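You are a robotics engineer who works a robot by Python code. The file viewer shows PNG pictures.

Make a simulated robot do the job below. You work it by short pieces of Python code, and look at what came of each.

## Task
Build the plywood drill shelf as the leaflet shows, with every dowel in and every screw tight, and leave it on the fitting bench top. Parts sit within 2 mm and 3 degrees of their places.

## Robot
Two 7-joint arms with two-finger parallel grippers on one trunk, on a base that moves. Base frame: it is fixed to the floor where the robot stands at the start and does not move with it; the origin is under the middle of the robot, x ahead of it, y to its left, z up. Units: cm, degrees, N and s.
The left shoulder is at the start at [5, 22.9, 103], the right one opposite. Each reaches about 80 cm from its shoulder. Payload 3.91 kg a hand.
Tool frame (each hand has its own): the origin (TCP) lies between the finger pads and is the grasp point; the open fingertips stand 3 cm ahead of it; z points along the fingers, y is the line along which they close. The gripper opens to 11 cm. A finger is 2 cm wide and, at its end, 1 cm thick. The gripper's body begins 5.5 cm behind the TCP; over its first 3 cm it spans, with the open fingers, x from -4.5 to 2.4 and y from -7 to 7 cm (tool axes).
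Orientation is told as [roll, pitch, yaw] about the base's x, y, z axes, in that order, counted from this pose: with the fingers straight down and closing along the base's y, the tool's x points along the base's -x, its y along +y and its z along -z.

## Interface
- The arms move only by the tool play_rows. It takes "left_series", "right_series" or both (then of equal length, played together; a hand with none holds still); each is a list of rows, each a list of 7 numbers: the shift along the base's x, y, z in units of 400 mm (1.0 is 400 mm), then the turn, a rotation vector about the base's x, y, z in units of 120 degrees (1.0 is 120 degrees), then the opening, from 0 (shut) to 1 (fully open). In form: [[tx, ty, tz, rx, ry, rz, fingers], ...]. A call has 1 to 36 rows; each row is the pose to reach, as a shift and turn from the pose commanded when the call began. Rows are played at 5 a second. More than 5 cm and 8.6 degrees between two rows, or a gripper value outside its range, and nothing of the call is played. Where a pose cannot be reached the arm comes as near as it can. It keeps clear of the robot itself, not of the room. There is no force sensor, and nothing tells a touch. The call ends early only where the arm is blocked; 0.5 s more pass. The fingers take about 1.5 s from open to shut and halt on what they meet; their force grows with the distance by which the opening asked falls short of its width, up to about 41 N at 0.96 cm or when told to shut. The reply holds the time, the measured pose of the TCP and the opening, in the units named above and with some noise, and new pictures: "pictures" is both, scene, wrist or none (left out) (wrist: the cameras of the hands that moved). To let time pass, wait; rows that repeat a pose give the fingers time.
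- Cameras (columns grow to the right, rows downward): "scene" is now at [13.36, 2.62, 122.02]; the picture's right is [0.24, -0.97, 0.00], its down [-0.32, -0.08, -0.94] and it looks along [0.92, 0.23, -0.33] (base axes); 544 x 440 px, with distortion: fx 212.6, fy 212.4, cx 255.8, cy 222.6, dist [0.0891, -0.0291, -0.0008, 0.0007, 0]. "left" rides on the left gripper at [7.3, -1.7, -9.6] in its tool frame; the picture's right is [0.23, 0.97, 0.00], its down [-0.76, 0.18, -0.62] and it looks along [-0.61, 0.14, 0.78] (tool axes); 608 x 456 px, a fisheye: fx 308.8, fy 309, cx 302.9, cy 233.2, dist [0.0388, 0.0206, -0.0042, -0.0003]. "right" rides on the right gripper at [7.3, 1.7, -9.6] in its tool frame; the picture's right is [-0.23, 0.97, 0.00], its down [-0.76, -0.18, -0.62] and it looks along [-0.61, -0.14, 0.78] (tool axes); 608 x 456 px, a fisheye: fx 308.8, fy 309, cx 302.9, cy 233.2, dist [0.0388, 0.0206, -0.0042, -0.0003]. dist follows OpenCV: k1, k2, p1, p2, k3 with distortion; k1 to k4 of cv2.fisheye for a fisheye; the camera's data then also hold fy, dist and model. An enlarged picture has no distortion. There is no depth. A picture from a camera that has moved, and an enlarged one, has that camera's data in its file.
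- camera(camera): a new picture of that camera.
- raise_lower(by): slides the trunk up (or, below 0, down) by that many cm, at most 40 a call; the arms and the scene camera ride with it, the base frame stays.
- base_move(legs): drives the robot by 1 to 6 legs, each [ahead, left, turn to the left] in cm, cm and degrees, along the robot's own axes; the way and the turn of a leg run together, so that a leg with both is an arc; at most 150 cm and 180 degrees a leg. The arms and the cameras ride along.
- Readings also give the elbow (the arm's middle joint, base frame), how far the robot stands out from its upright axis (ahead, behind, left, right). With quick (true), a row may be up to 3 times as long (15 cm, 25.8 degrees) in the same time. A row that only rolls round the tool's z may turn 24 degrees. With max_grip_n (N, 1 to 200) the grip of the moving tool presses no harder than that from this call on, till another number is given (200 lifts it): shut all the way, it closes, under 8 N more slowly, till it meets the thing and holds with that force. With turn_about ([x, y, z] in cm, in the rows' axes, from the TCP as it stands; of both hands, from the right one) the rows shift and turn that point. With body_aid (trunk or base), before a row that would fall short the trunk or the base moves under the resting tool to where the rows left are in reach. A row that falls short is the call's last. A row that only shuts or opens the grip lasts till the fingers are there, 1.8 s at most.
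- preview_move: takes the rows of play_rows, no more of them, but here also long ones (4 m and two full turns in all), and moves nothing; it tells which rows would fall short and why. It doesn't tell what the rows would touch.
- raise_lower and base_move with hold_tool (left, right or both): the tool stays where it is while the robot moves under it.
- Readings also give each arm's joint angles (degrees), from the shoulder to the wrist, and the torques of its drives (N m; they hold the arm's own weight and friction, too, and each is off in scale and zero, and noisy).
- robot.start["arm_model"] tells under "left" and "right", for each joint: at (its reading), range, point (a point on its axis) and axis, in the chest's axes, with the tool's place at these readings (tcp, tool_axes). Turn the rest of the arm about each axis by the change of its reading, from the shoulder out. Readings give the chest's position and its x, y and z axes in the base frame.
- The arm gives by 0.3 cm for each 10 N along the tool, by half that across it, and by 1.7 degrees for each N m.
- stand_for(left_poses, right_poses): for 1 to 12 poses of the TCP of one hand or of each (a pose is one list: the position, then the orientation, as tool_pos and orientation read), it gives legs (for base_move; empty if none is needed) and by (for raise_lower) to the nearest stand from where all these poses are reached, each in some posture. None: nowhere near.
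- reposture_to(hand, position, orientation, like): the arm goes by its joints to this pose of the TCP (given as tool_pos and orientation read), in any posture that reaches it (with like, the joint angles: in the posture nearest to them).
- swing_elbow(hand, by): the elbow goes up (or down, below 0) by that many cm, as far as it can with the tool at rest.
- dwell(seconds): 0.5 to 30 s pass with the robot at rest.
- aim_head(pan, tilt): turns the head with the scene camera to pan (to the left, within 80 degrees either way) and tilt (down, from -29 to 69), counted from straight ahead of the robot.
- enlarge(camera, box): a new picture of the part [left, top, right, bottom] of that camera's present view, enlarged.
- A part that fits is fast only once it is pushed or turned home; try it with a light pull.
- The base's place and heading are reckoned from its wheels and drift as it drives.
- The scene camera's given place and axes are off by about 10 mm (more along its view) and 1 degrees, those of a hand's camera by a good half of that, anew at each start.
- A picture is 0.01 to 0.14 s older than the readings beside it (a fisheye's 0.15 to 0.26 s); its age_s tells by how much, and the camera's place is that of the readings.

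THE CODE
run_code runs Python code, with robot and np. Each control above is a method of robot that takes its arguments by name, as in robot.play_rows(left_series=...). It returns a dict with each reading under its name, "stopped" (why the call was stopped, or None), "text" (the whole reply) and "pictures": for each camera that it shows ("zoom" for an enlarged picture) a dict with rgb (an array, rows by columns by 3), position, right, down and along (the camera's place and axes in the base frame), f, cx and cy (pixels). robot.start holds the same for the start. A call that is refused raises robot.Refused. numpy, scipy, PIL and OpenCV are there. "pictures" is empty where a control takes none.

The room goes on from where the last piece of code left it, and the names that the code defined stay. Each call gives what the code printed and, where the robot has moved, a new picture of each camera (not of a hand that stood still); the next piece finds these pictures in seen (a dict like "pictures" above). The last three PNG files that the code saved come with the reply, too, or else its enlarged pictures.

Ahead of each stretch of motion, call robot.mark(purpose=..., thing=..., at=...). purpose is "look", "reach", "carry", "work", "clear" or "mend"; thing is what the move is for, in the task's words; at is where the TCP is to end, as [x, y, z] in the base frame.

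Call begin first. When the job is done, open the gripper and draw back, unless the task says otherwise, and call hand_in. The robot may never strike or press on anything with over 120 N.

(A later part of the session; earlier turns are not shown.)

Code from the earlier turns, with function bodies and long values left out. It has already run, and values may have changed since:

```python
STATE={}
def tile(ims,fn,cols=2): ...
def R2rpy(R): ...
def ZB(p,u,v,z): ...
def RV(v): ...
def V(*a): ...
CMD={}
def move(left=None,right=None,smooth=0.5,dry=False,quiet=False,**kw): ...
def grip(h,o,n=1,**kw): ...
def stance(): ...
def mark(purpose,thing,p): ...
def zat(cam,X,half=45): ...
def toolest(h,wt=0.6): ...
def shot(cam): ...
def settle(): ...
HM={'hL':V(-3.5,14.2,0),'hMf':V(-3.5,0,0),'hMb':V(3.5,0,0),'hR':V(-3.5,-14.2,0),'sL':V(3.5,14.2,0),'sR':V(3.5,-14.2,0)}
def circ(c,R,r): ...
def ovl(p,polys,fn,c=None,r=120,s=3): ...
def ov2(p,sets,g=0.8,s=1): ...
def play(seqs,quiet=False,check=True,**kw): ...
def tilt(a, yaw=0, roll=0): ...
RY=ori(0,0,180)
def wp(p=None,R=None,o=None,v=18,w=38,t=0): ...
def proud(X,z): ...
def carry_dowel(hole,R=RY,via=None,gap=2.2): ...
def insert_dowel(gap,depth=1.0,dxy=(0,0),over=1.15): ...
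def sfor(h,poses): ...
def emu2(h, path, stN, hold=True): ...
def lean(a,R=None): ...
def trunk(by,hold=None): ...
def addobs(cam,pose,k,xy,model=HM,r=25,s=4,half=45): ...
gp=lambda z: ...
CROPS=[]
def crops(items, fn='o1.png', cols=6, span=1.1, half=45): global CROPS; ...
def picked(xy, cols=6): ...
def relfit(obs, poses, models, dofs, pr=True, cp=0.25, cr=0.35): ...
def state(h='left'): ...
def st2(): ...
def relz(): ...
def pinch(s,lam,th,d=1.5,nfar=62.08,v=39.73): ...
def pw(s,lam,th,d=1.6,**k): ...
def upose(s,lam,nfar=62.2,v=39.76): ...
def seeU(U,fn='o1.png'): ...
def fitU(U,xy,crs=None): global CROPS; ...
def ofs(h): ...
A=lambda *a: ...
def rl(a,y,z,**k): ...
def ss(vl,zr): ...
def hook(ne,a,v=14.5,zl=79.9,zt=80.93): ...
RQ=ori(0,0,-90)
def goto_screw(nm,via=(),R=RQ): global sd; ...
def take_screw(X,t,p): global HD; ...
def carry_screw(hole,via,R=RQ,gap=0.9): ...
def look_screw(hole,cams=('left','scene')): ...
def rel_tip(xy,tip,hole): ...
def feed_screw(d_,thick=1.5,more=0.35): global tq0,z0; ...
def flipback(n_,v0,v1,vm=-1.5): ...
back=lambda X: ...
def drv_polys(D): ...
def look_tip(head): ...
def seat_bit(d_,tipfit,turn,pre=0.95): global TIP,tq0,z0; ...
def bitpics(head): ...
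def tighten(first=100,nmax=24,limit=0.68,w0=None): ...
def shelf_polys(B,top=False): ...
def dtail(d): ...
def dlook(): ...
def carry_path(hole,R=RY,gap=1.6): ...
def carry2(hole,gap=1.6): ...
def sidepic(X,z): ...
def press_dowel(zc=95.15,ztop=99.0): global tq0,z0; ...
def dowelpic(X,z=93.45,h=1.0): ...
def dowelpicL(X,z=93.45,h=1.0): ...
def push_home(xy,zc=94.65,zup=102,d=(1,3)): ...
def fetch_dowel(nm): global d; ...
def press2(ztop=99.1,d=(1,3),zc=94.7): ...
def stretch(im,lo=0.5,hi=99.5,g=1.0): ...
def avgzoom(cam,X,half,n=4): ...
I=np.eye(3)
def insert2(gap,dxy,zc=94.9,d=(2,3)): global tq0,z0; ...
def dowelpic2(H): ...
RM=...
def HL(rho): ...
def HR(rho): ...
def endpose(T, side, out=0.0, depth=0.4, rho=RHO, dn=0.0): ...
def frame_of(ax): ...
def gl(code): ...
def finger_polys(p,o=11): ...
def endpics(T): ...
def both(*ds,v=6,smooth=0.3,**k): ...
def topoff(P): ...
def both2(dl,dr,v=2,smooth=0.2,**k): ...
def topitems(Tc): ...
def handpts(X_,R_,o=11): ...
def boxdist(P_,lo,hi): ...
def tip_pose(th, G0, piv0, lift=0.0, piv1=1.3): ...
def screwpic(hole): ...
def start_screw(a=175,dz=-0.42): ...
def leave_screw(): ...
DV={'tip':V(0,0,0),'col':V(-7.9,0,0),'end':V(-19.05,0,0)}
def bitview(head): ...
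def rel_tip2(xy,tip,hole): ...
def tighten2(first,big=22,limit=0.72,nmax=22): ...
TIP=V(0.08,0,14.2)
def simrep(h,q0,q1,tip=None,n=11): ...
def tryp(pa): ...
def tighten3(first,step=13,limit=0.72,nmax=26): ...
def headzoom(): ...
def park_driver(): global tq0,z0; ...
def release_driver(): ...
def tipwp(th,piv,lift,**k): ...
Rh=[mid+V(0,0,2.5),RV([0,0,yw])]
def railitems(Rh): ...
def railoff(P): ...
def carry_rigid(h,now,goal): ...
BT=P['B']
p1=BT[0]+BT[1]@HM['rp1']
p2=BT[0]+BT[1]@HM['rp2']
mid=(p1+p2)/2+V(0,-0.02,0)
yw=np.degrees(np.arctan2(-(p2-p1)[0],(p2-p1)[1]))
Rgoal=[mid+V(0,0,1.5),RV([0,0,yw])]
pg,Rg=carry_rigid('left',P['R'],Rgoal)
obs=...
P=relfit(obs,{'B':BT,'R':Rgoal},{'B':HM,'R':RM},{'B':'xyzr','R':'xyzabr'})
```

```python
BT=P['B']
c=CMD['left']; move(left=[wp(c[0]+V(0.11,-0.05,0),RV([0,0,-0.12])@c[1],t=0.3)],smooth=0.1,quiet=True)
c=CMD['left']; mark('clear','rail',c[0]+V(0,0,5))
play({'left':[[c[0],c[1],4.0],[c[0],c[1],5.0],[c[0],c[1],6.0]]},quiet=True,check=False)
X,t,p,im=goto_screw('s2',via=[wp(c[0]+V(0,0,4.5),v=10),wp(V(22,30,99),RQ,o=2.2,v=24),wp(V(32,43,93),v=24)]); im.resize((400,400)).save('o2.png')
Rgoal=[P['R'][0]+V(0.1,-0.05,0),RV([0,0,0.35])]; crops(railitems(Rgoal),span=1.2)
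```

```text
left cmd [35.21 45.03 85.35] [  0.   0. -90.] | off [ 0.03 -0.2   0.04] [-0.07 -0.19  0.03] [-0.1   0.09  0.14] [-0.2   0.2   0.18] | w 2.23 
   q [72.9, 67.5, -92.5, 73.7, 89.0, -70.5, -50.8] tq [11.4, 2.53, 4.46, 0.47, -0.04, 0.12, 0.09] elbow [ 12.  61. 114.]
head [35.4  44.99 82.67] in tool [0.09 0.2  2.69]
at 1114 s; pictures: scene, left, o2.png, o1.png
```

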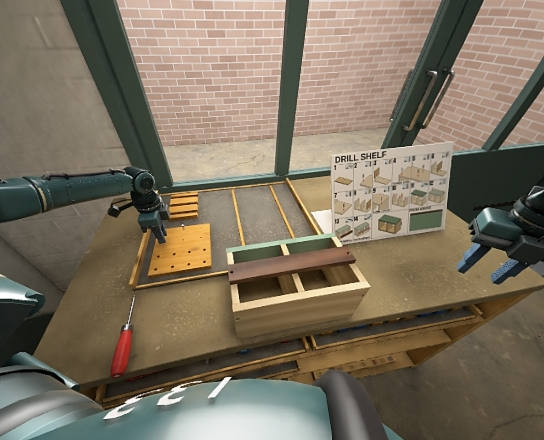

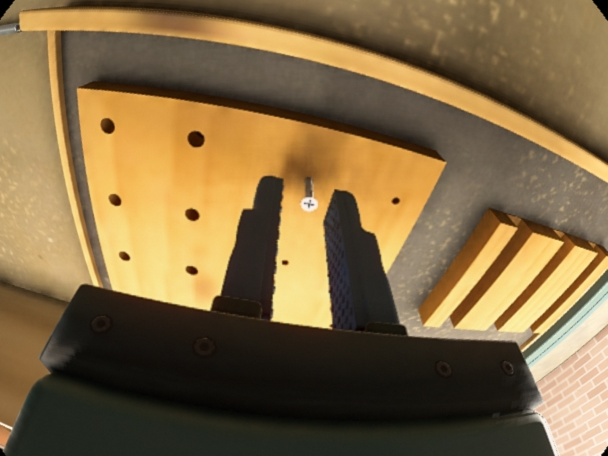

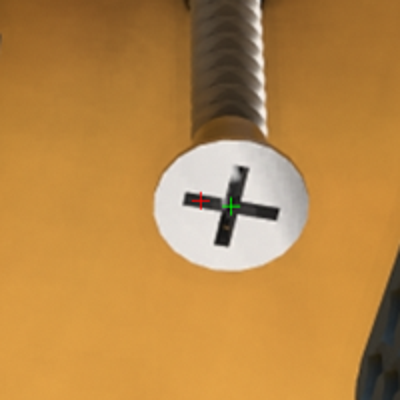

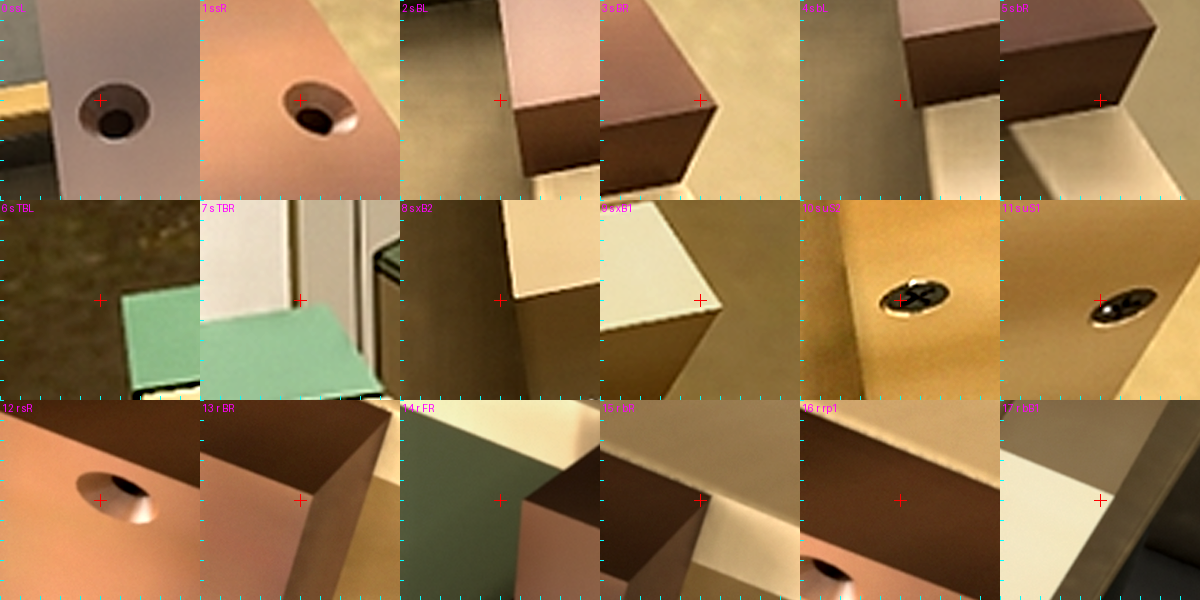

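```python
obs=picked({0:(115,112),1:(320,108),2:(513,109),3:(718,106),4:(913,108),5:(1120,103),6:(121,297),7:(327,305),8:(514,299),9:(722,307),10:(914,299),11:(1124,308),12:(116,498),13:(314,495),14:(524,501),15:(712,495),17:(1114,496)})
P=relfit(obs,{'B':BT,'R':Rgoal},{'B':HM,'R':RM},{'B':'xyzr','R':'xyzabr'}); railoff(P)
rR=P['R'][0]+P['R'][1]@RM['sR']+V(0,-0.15,0); rL=P['R'][0]+P['R'][1]@RM['sL']+V(0,-0.2,0); rR[2]=rL[2]=93.48
take_screw(X,t,p)
carry_screw(rR,[wp(V(26,28,101),RQ,v=24)])
tip=look_screw(rR)
```

```text
B [ 2.81 10.18 84.96] [-179.72  -90.      0.  ]
R [ 9.85 10.24 93.33] [-0.42  0.03  0.36]
{'right': array([ 0.01,  0.07, -0.11, -0.05, -0.  ,  0.18]), 'scene': array([-0.01, -0.07,  0.11, -0.06,  0.04, -0.24])}
[('ssL', (-0.1, -0.2)), ('ssR', (-0.2, -0.3)), ('sBL', (0.1, 0.1)), ('sBR', (0.0, -0.1)), ('sbL', (0.2, 0.2)), ('sbR', (-0.1, 0.3)), ('sTBL', (-0.0, 0.1)), ('sTBR', (0.1, -0.1)), ('sxB2', (-0.1, -0.0)), ('sxB1', (0.2, 0.1)), ('suS2', (-0.0, 0.0)), ('suS1', (-0.1, 0.1)), ('rsR', (0.3, -0.1)), ('rBR', (0.1, 0.2)), ('rFR', (-0.4, -0.2)), ('rbR', (0.3, 0.2)), ('rbB1', (-0.2, -0.1))]
sL pilot minus hole [-0.02 -0.01  0.23]
sR pilot minus hole [-0.06 -0.01  0.02]
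w 0.62 head in tool [-0.1   0.05  1.42]
left cmd [10.04 -4.13 99.35] [  0.   0. -90.] | off [-0.04 -0.1   0.12] [0.06 0.05 0.07] [0.02 0.02 0.15] [0.   0.   0.18] | w 0.62 
   q [88.8, -1.3, -88.5, 61.3, 88.3, -90.7, 5.2] tq [17.32, -0.56, 4.58, 0.52, 0.04, 0.02, 0.05] elbow [ 11.  26. 118.]
at 1122 s; pictures: scene, left, o1.png
```

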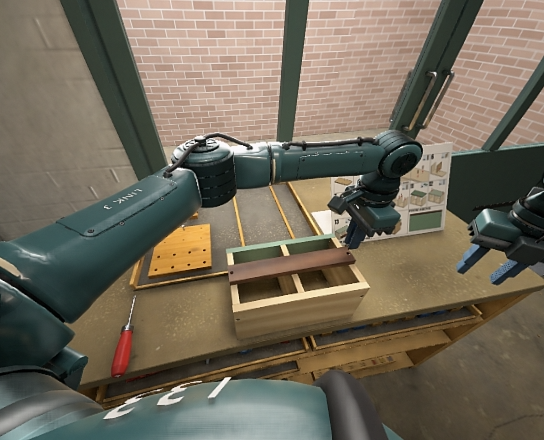

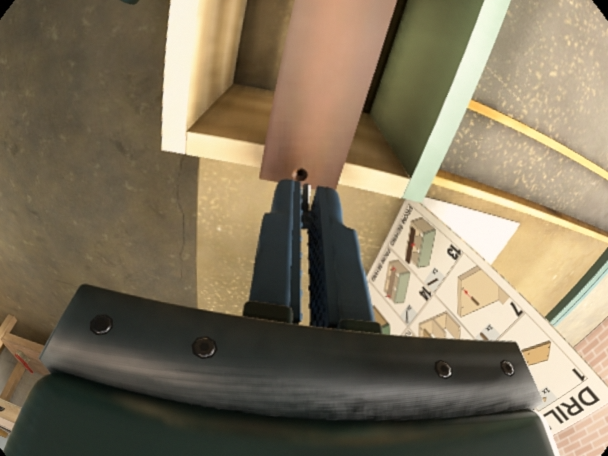

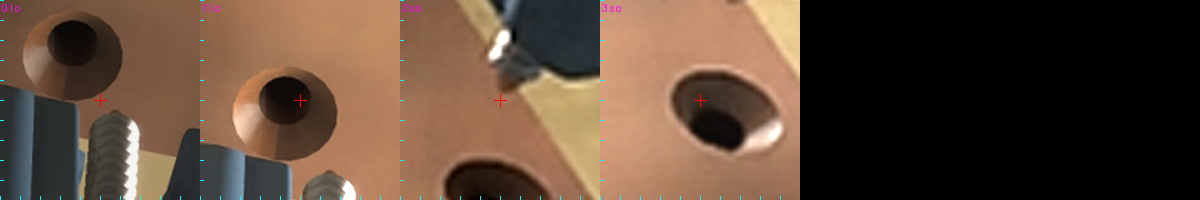

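```python
d_,tf,hf=rel_tip2({0:(115,111),1:(285,113),2:(503,93),3:(726,112)},tip,rR)
F=feed_screw(d_); screwpic(hf); print(toolest('left')[0])
```

```text
tip [10.2  -4.28 94.34] [0. 0. 0.]
hole [ 9.86 -4.36 93.39] [0. 0. 0.]
{'left': array([ 0.,  0., -0.,  0., -0.,  0.]), 'scene': array([-0.  , -0.  ,  0.  , -0.01,  0.  , -0.01])}
[('lo', (0.0, -0.0)), ('lo', (-0.0, 0.0)), ('so', (0.0, -0.0)), ('so', (-0.0, 0.0))]
hole minus tip [-0.34 -0.08 -0.95]
F [ 0.2  2.  -1.2] M [0.15 0.03 0.04] hand down 2.70 off [ 0.02 -0.11  0.16] [-0.2  0.1  0.2] w 0.62
[ 9.71 -4.27 96.64]
at 1124 s; pictures: scene, left, o1.png
```

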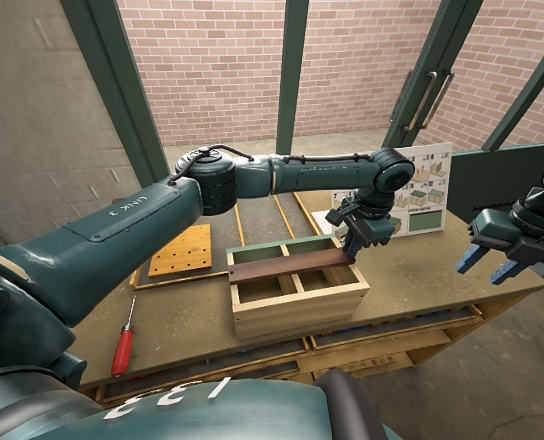

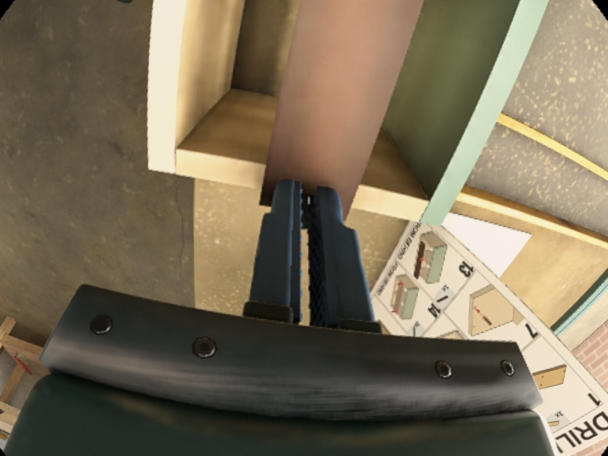

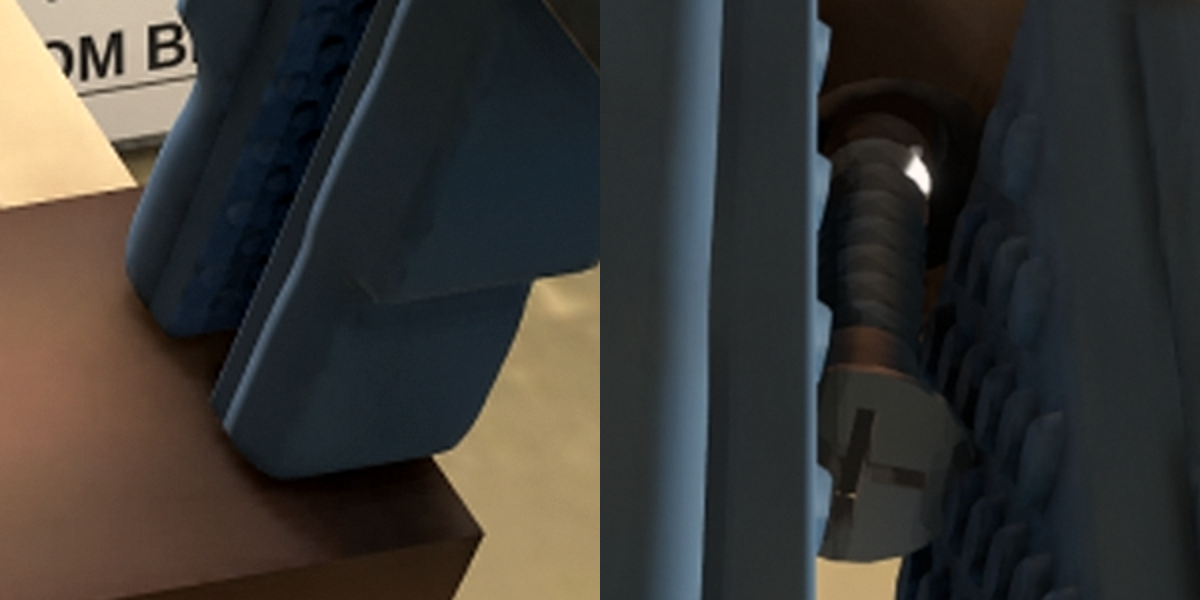

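```python
start_screw(a=168,dz=-0.3)
screwpic(hf)
```

```text
tq7 -0.08 q7 -162.8
F [ 0.8  0.1 -4.8] M [ 0.65  0.45 -0.1 ] hand down 2.85 off [ 0.04 -0.14  0.31] [-0.2 -0.2 -0.1] w 0.62
[ 9.74 -4.34 96.55]
at 1126 s; pictures: scene, left, o1.png
```

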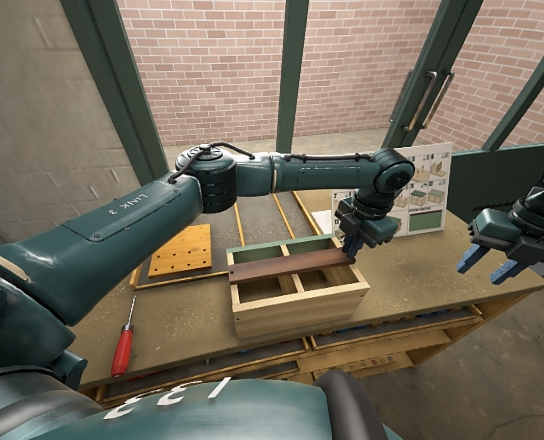

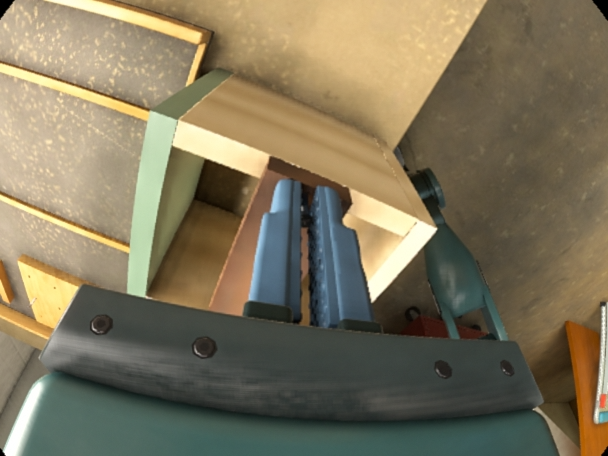

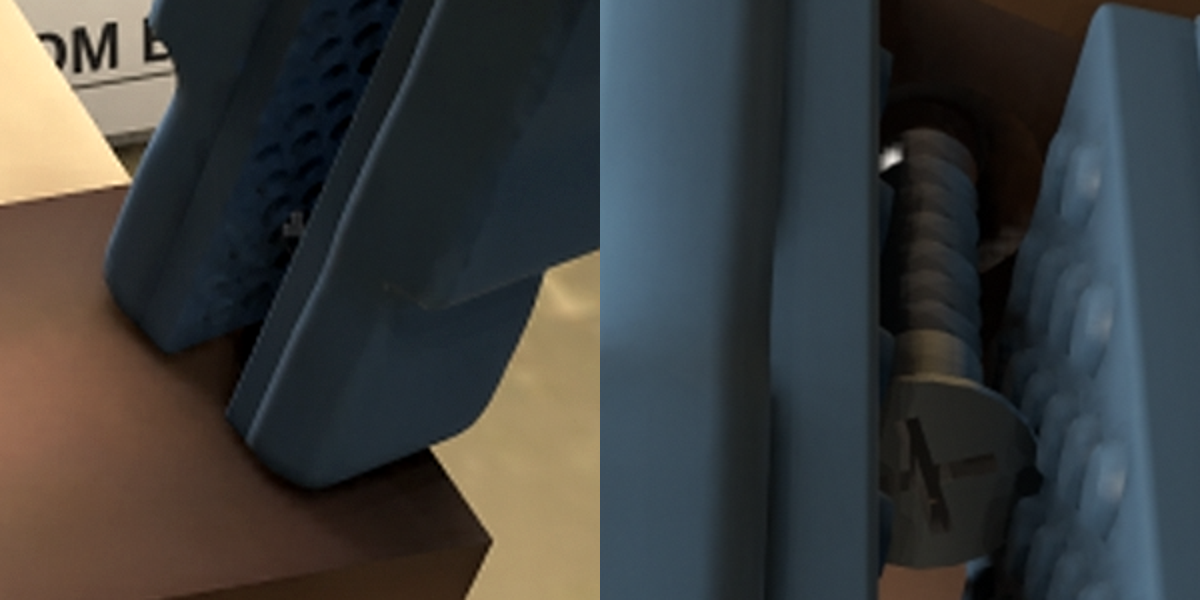

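```python
hRr=hf.copy()
via=leave_screw()
X,t,p,im=goto_screw('s4',via=via+[wp(V(20,16,102),RY,v=24),wp(V(31,32,98),RV([0,0,55])@RY,v=24)])
a=zat('scene',hRr,20); tile([im.resize((600,600)),ovl(a,[circ(hRr,I,0.42),circ(hRr+V(0,0,1.65),I,0.39)],None,hRr+V(0,0,0.8),150,2)],'o2.png')
crops(railitems(Rgoal),span=1.2)
```

```text
left cmd [40.29 39.05 85.38] [  0.   0. -90.] | off [-0.08 -0.17 -0.07] [-0.11 -0.15 -0.12] [ 0.02  0.26 -0.14] [ 0.    0.2  -0.12] | w 2.22 
   q [75.0, 51.5, -92.4, 53.0, 91.2, -73.3, -56.0] tq [15.17, 2.34, 3.63, 0.46, -0.03, -0.01, 0.03] elbow [ 15.  54. 113.]
head [40.36 39.06 82.67] in tool [0.08 0.15 2.66]
at 1134 s; pictures: scene, left, o2.png, o1.png
```

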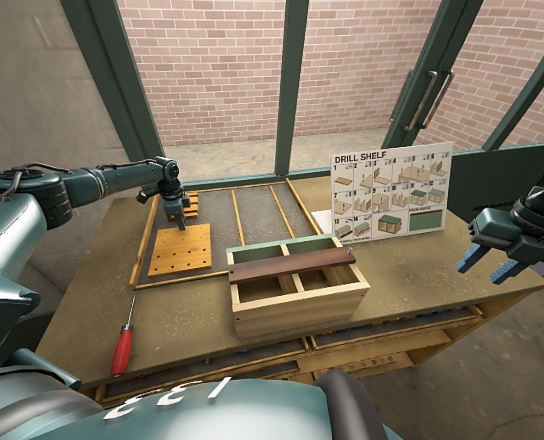

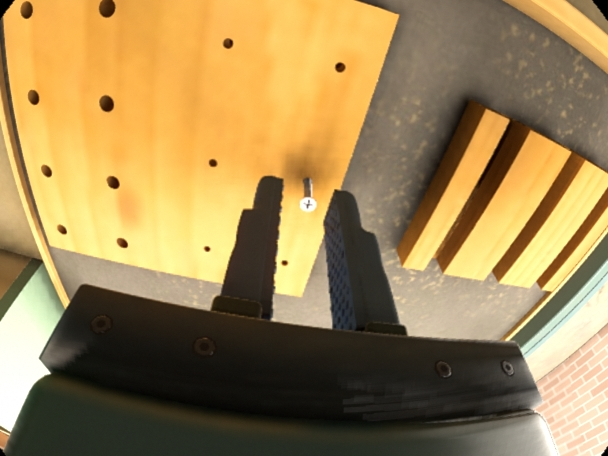

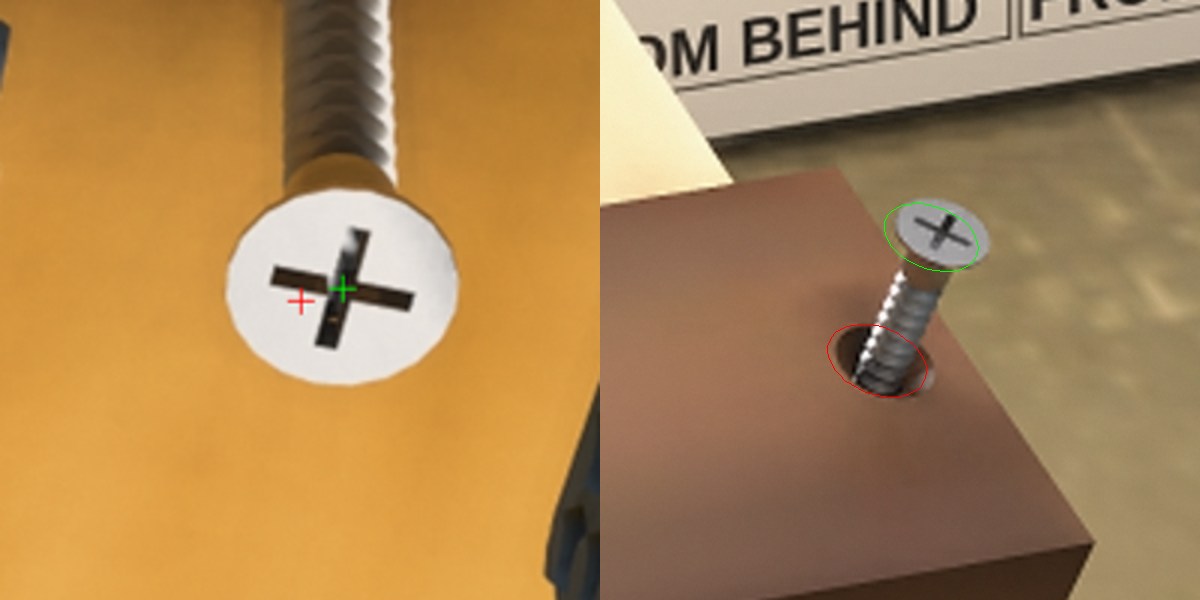

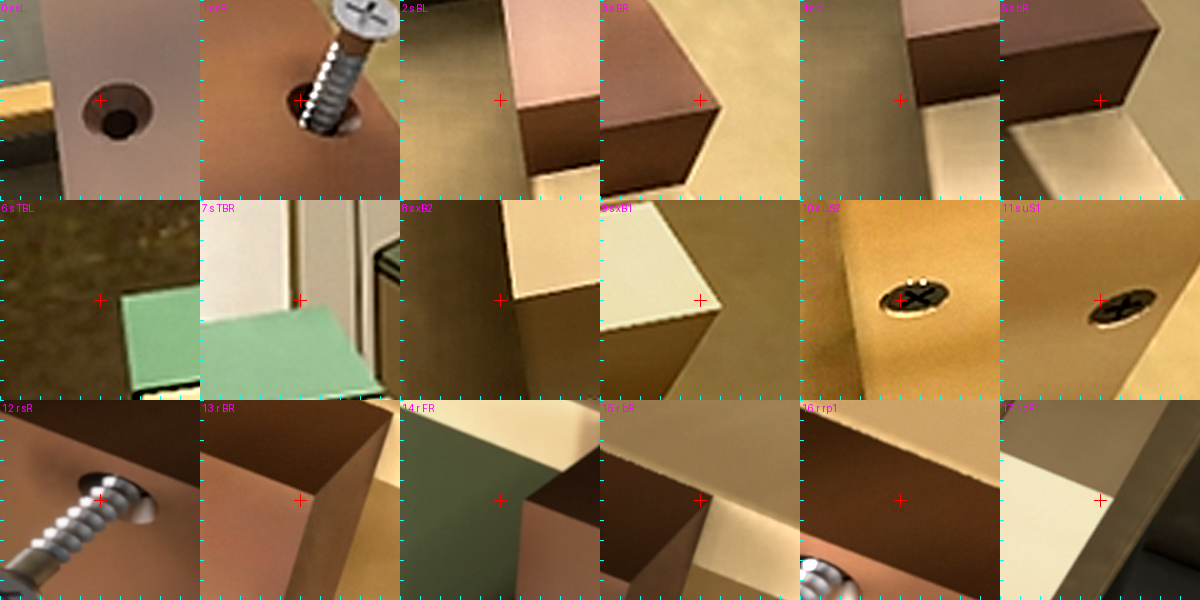

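```python
take_screw(X,t,p)
rL=V(9.6,24.15,93.45)
carry_screw(rL,[wp(V(26,33,100),RQ,v=24)])
tip=look_screw(rL); CR_tip=list(CROPS)
RM.update({'fL':V(2.25,15,-1.5)})
Rn_=[V(9.7,9.9,93.47),RV([0,0,0.7])]; Bn_=[V(2.8,9.9,84.97),RV([0,0,0.1])@RV([0,90,0])@RV([0,0,180])]
crops([('left','R',Rn_,RM,k) for k in ('BL','FL','bL','fL')]+[('left','B',Bn_,HM,k) for k in ('TBL','xB2')]+[('scene','R',Rn_,RM,k) for k in ('BL','bL')]+[('scene','B',Bn_,HM,k) for k in ('TBL','xB2')],fn='o2.png',span=1.0)
```

```text
w 0.6 head in tool [ 0.02 -0.06  1.46]
left cmd [ 9.61 24.31 99.37] [  0.   0. -90.] | off [-0.04  0.02 -0.07] [-0.1  -0.01 -0.08] [ 0.11  0.14 -0.01] [ 0.1   0.1  -0.12] | w 0.64 
   q [91.2, 52.7, -91.4, 126.0, 90.4, -89.3, 15.8] tq [11.18, -0.64, 4.3, 0.45, 0.03, 0.11, -0.02] elbow [ 16.  54. 119.]
at 1140 s; pictures: scene, left, o1.png, o2.png
```

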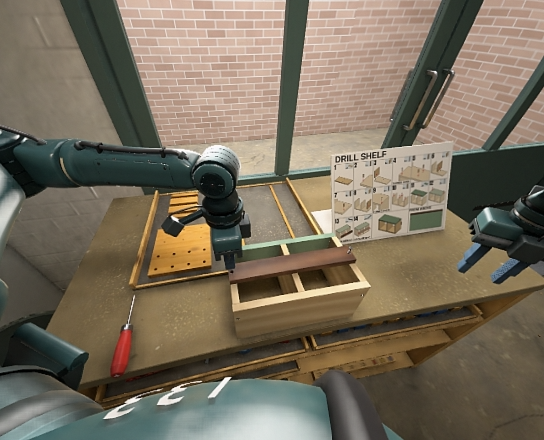

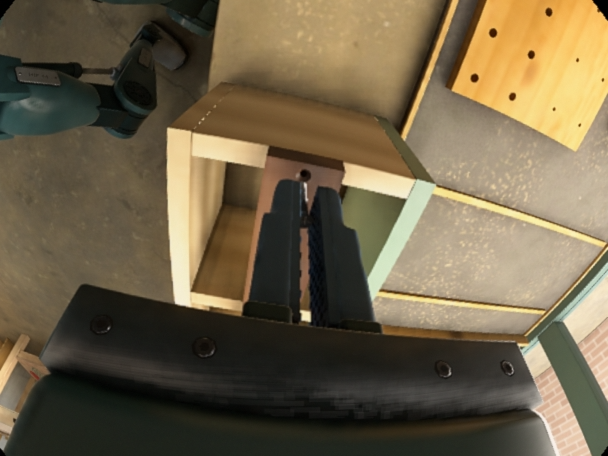

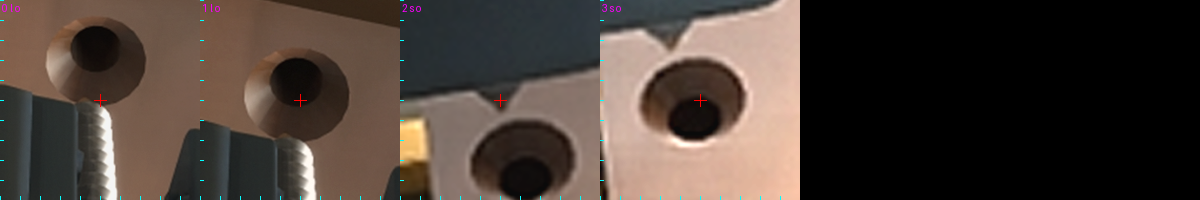

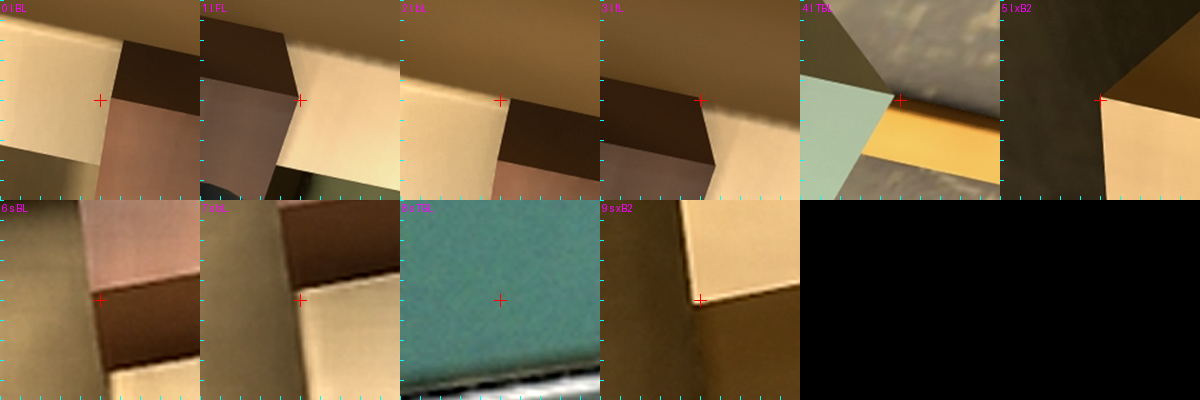

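```python
CROPS=CR_tip
d_,tf,hf=rel_tip2({0:(95,102),1:(297,94),2:(500,111),3:(693,100)},tip,rL)
tq0=np.array(STATE['left_joint torques']); z0=toolest('left')[0][2]; c=CMD['left'][0].copy(); e=V(d_[0],d_[1],0)
mark('work','screw',c+d_-V(0,0,1.9))
move(left=[wp(c+e+V(0,0,d_[2]+0.45),v=2.5),wp(c+e+V(0,0,d_[2]-1.15),v=2.5),wp(c+e+V(0.25,-0.04,d_[2]-1.2),v=0.8)],smooth=0.15,quiet=True); settle(); state()
crops([('left','R',Rn_,RM,k) for k in ('BL','FL','bL','fL')]+[('left','B',Bn_,HM,k) for k in ('TBL','xB2')],fn='o2.png',span=1.0)
```

```text
tip [ 9.48 24.36 94.46] [0. 0. 0.]
hole [ 9.54 24.26 93.62] [0. 0. 0.]
{'left': array([0.02, 0.01, 0.02, 0.02, 0.01, 0.01]), 'scene': array([-0.02, -0.01, -0.02, -0.04,  0.03, -0.01])}
[('lo', (-0.1, -0.2)), ('lo', (0.1, 0.2)), ('so', (0.1, -0.2)), ('so', (-0.1, 0.2))]
hole minus tip [ 0.06 -0.1  -0.84]
F [-0.2 -0.9 -1.4] M [ 0.14 -0.11 -0.  ] hand down 1.95 off [-0.16 -0.01  0.05] [0.1 0.1 0.1] w 0.64
at 1142 s; pictures: scene, left, o2.png
```

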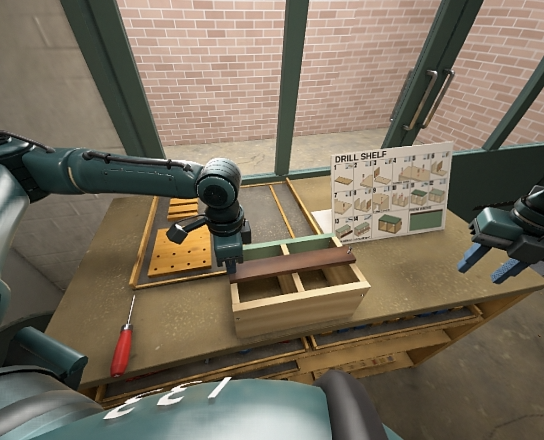

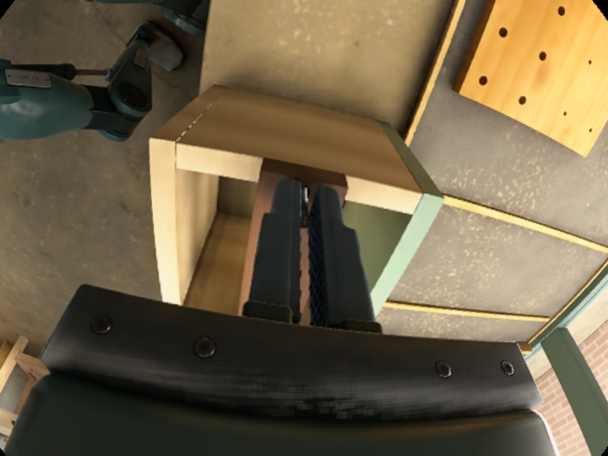

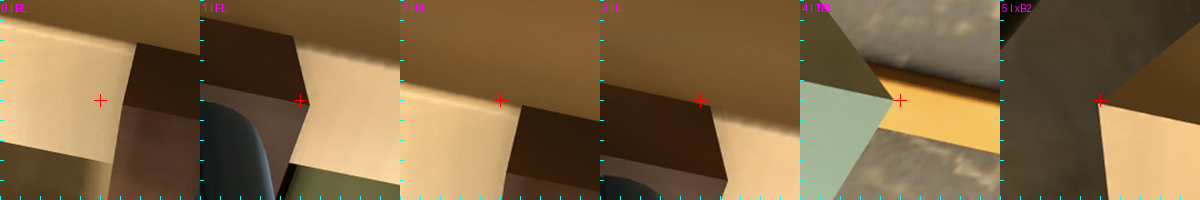

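```python
c=CMD['left'][0].copy()
move(left=[wp(c+V(0.05,0,-0.05),t=0.2),wp(c+V(0.03,0,-0.72),v=1.8)],smooth=0.15,quiet=True); settle(); F=state(); zt=toolest('left')[0][2]; print(zt)
if zt<96.85 and F[2]>-6:
    start_screw(a=176,dz=-0.34)
screwpic(hf)
crops([('scene','R',Rn_,RM,k) for k in ('BL','bL')]+[('left','R',Rn_,RM,k) for k in ('BL','FL')],fn='o2.png',span=1.0)
```

```text
F [-0.   2.5 -2.1] M [-0.37 -0.03 -0.02] hand down 2.64 off [-0.13 -0.07  0.07] [ 0.1  0.  -0.1] w 0.64
96.6511032250168
tq7 -0.06 q7 -160.8
F [ 2.2  0.3 -7.1] M [ 0.22 -0.03 -0.11] hand down 2.82 off [-0.16 -0.11  0.24] [-0.   0.  -0.3] w 0.6
[ 9.79 24.06 96.51]
at 1146 s; pictures: scene, left, o1.png, o2.png
```

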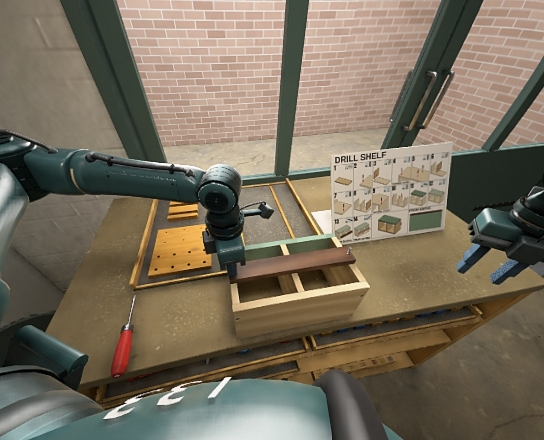

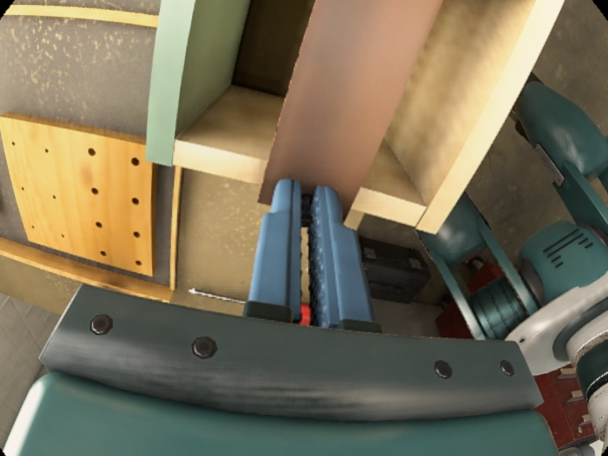

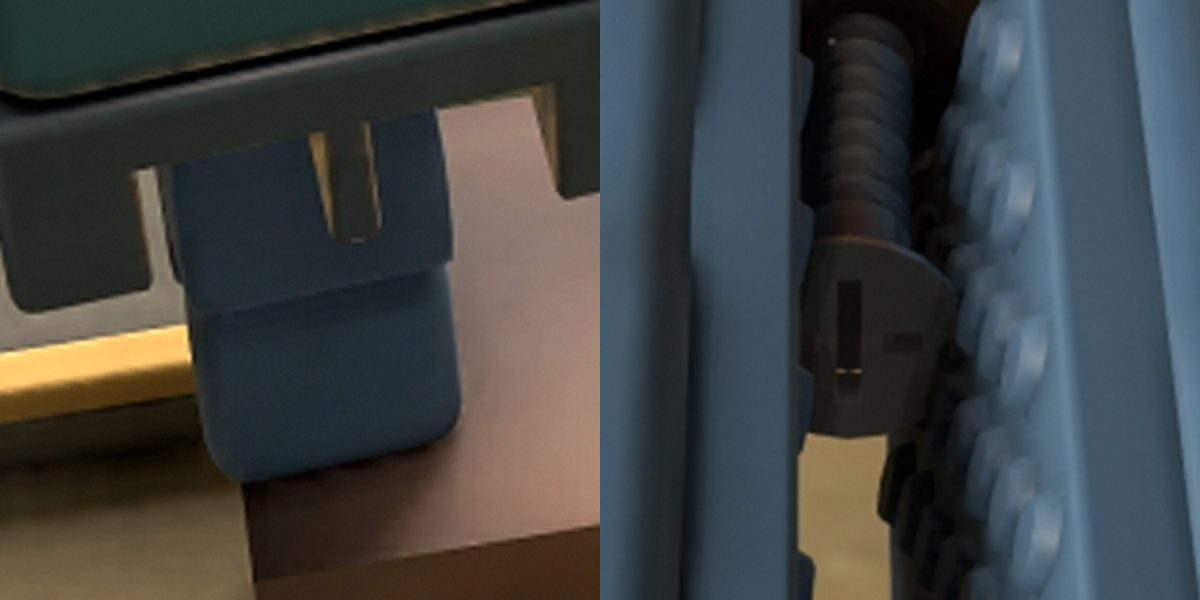

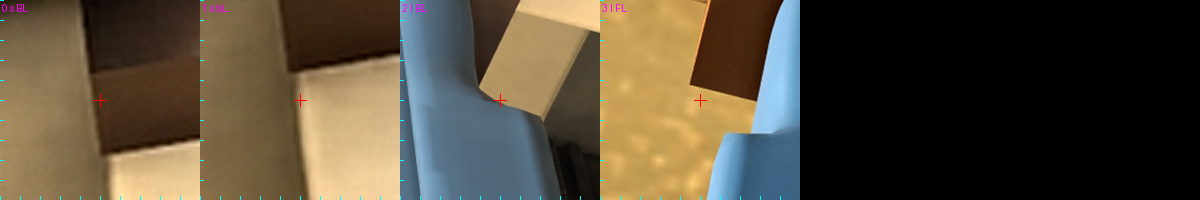

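```python
hLr=V(9.8,24.15,93.45)
D0=[V(17.9,50.3,79.25),RV([0,0,2])]
crops([('scene','D',D0,DV,k) for k in ('tip','end')],span=2.2)
```

```text
at 1146 s; pictures: o1.png
```

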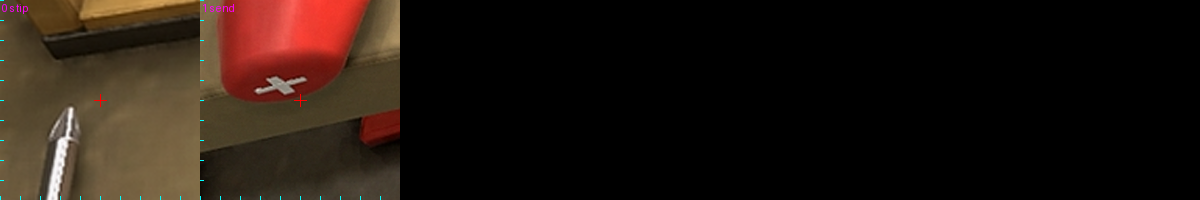

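```python
ob=picked({0:(71,106),1:(281,85)}); tp_,en_=[ZB(o[0],o[4],o[5],79.25) for o in ob]; print(tp_,en_)
yw=np.degrees(np.arctan2(*(tp_-en_)[[1,0]]))+0.8; gz=tp_-RV([0,0,yw-0.8])@V(13.8,0,0); gz[2]=79.25; gz[1]+=0.04; print(gz,yw)
Rd=tilt(87,yw); c=CMD['left']
leave_screw()
pathD=[wp(c[0]+V(0,0,4.2),v=10),wp(V(19,36,102),RV([0,0,-35])@RY,o=5.5,v=24),wp(V(26,44,98),tilt(35),v=24),wp(V(17,49,91),tilt(75),v=24),wp(gz+V(1,0,6.5),Rd,v=20),wp(gz+V(0,0,3.0),v=10)]
mark('reach','red screwdriver',gz)
move(left=pathD); settle()
D1=[tp_+RV([0,0,yw])@V(0.3-19.05,0,0)+V(0,0.2,0),RV([0,0,yw])]
p=zat('left',V(12,50.4,79.3),110); a=ov2(p,[(drv_polys(D1),'cyan')])
b=zat('scene',hLr,20); tile([a,ovl(b,[circ(hLr,I,0.42),circ(hLr+V(0,0,1.65),I,0.39)],None,hLr+V(0,0,0.8),150,2)],'o1.png')
```

```text
[17.87 50.9  79.25] [-0.76 50.12 79.25]
[ 4.08 50.36 79.25] 3.190380499511889
left cmd [ 4.08 50.36 82.25] [  -0.    87.  -176.8] | off [ 0.01 -0.05  0.07] [-0.06 -0.06 -0.01] [-0.22 -0.04 -0.14] [-0.28  0.17 -0.21] | w 5.45 
   q [-16.8, 61.3, -76.1, 116.3, -72.7, -113.5, -47.9] tq [-2.09, 6.62, 0.66, 2.99, -0.59, -0.9, 0.0] elbow [ -3.  69. 102.]
at 1154 s; pictures: scene, left, o1.png
```

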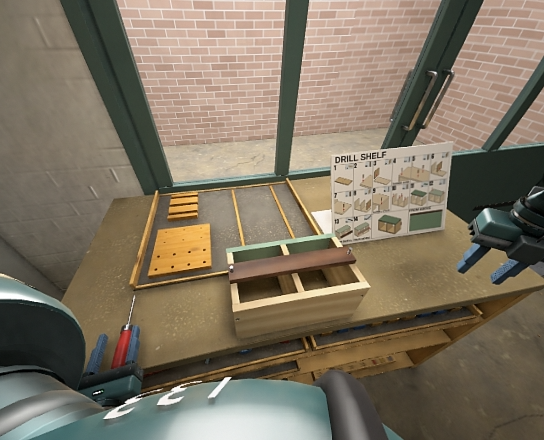

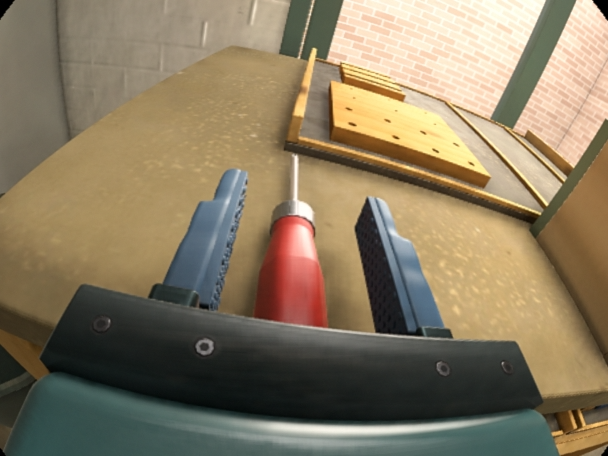

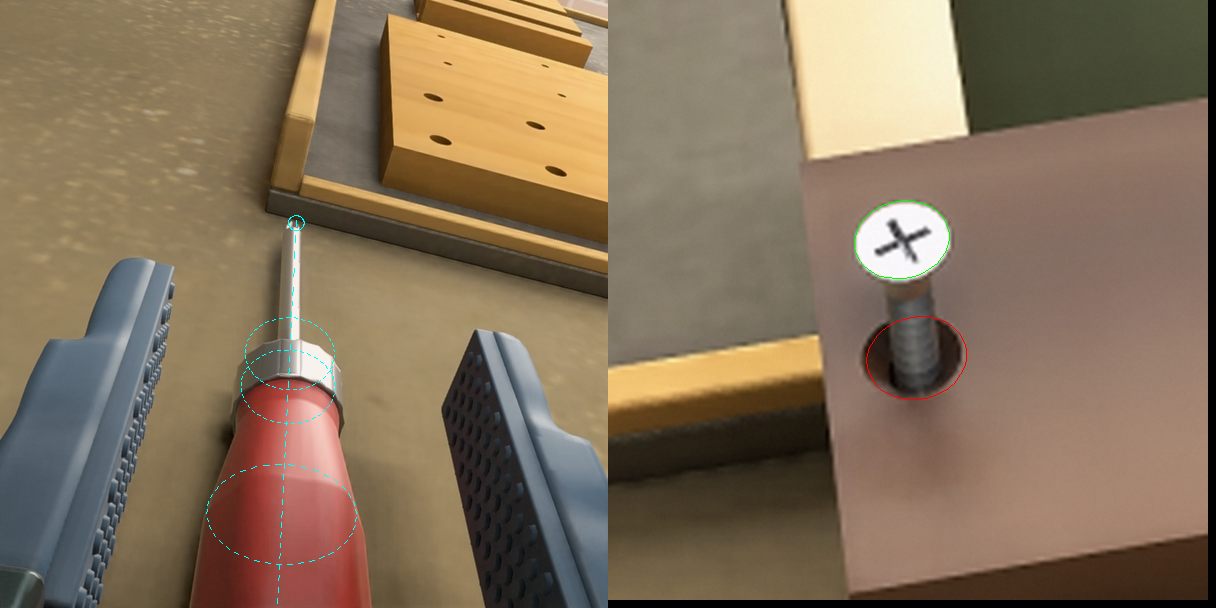

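```python
import inspect
print(CMD['left'][0],R2rpy(CMD['left'][1]),CMD['left'][2]); print(CMD['right'][0],R2rpy(CMD['right'][1]))
print(STATE['left_joint angles'],STATE['right_joint angles'],stance())
print('TIP',TIP,'DV',DV, 'hRr',hRr,'hLr',hLr)
a=robot.camera(camera='left'); b=robot.camera(camera='scene')
from PIL import Image
Image.fromarray(a['pictures']['left']['rgb']).resize((1216,912)).save('a1.png')
Image.fromarray(b['pictures']['scene']['rgb']).resize((1088,880)).save('a2.png')
```

```text
[ 4.08 50.36 82.25] [  -0.     87.   -176.81] 5.5
[ -2. -23. 100.] [  0.   0. 140.]
[-16.8, 61.4, -76.1, 116.4, -72.7, -113.5, -47.9] [76.8, 47.5, -69.6, 87.8, 80.6, -100.2, -135.0] [-30.48  28.28 118.42 -32.56]
TIP [-0.04 -0.   14.13] DV {'tip': array([0., 0., 0.]), 'col': array([-7.9,  0. ,  0. ]), 'end': array([-19.05,   0.  ,   0.  ])} hRr [ 9.86 -4.36 93.39] hLr [ 9.8  24.15 93.45]
at 1154 s; pictures: a1.png, a2.png
```

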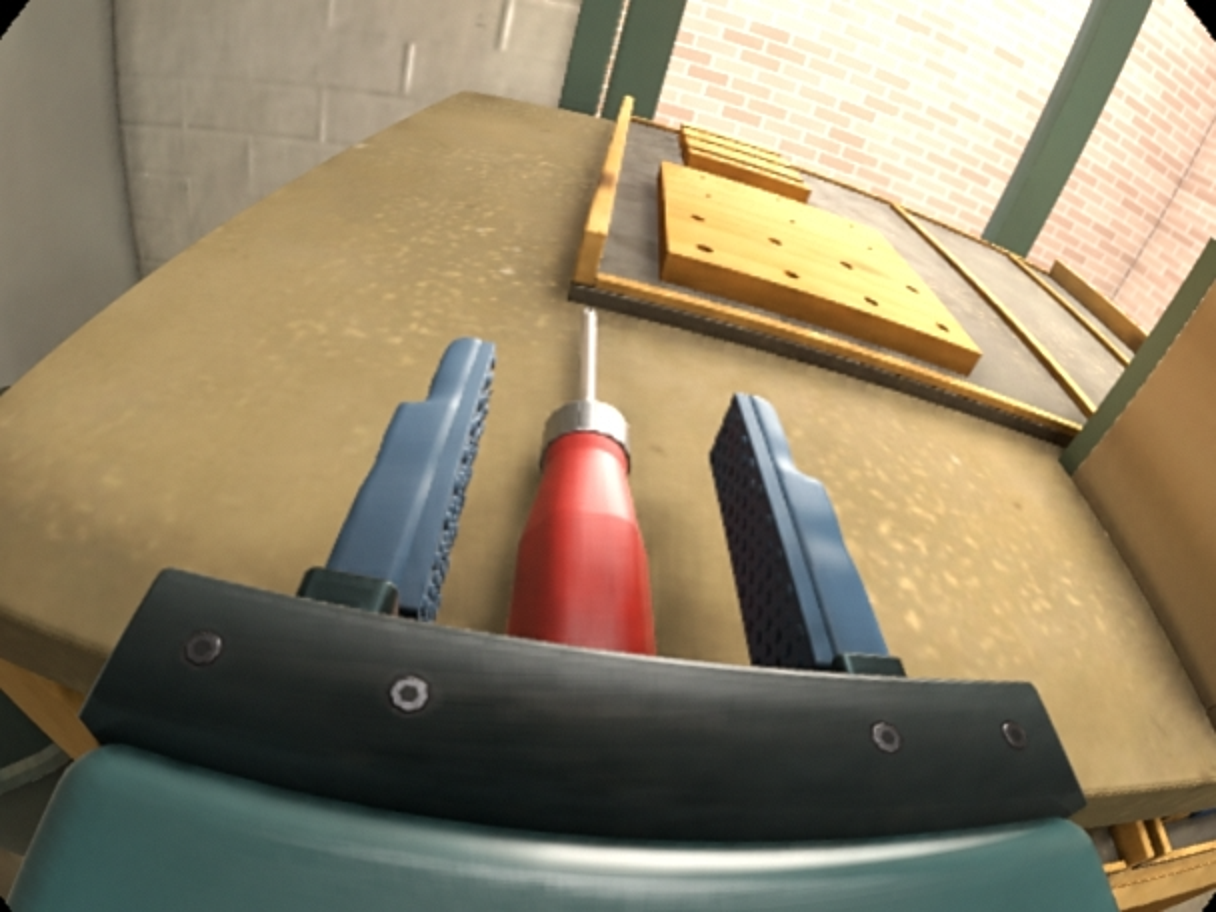

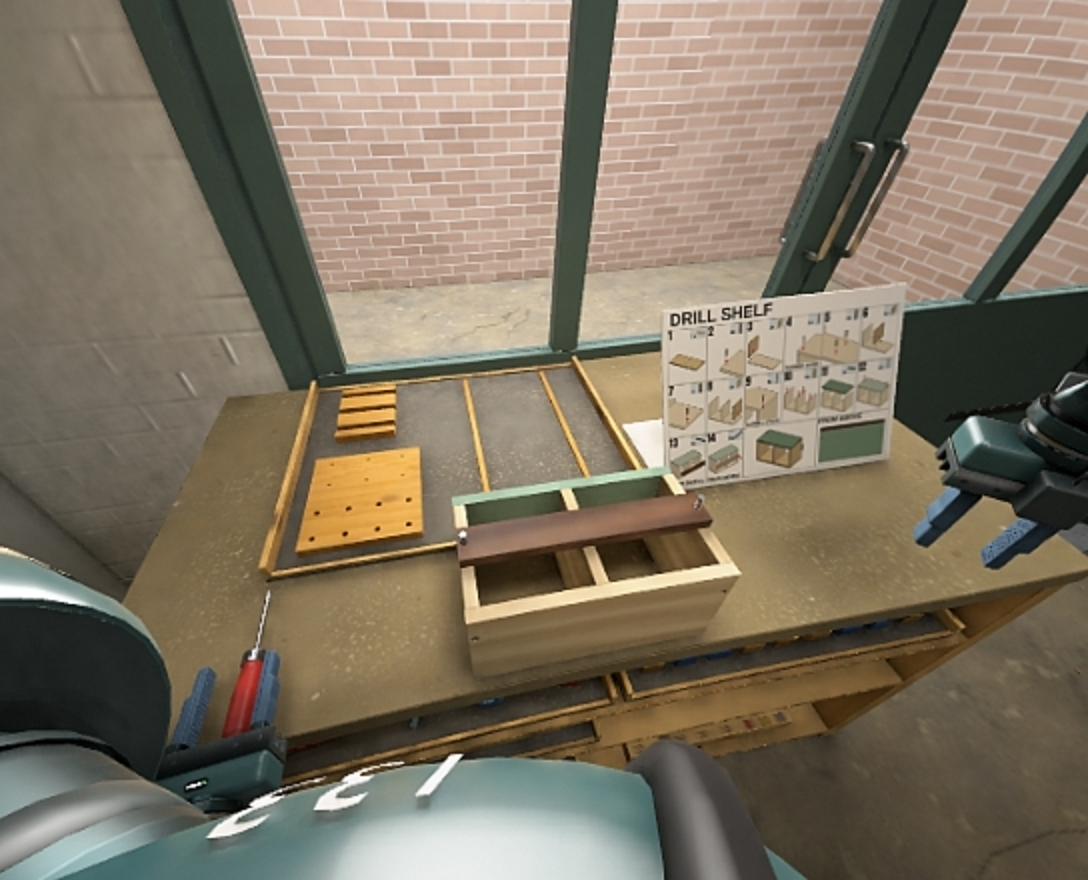

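```python
gz=V(4.0,50.36,79.25)
headR=hRr+V(0,0,1.7)
print(R2rpy(RY),R2rpy(Rd))
def carrypath(c,yaw):
    Rv=RV([0,0,yaw])@RY
    return [wp(c+V(0,0,3),v=8),wp(V(4.3,49.3,87),v=16),wp(V(20,48,91),tilt(78),v=24),wp(V(32,36,102),tilt(35),v=24),wp(V(24,16,113),RV([0,0,yaw/2])@RY,v=24),wp(headR+V(1.5,2,17.6),Rv,v=22),wp(headR+V(0,0,15.3),Rv,v=8)]
for yaw in (0,-30,-60,30):
    print(yaw,tryp([wp(gz,Rd,v=6)]+carrypath(gz,yaw)))
```

```text
[  0.   0. 180.] [  -0.     87.   -176.81]
0 (30, 'every row is in reach')
-30 (30, 'every row is in reach')
-60 (31, 'every row is in reach')
30 (30, 'every row is in reach')
at 1154 s; pictures: scene
```

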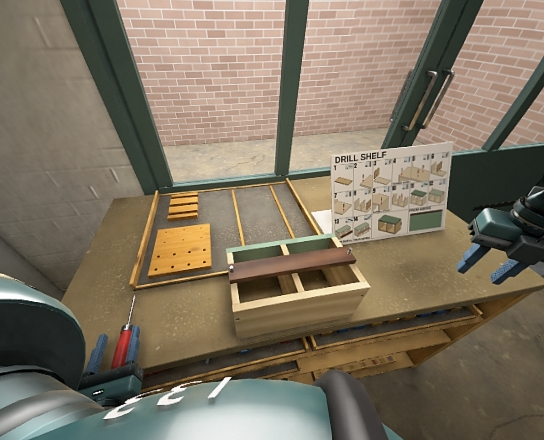

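```python
mark('reach','red screwdriver',gz)
move(left=[wp(gz,Rd,v=6)],quiet=True)
grip('left',0,max_grip_n=200)
P,R=toolest('left')
p=shot('left')
ov2(p,[([np.linspace(P,P+R@V(0,0,14.2),10)],'cyan')],s=2).save('a1.png')
```

```text
left cmd [ 4.   50.36 79.25] [  -0.    87.  -176.8] | off [-0.12 -0.03  0.  ] [-0.12  0.06  0.07] [-0.33  0.1  -0.35] [-0.26  0.08 -0.31] | w 3.09 
   q [-24.4, 56.3, -65.8, 109.9, -75.6, -107.2, -46.4] tq [-2.77, 5.36, 1.0, 3.26, -0.63, -0.83, 0.05] elbow [ -6.  69. 101.]
at 1156 s; pictures: scene, left, a1.png
```

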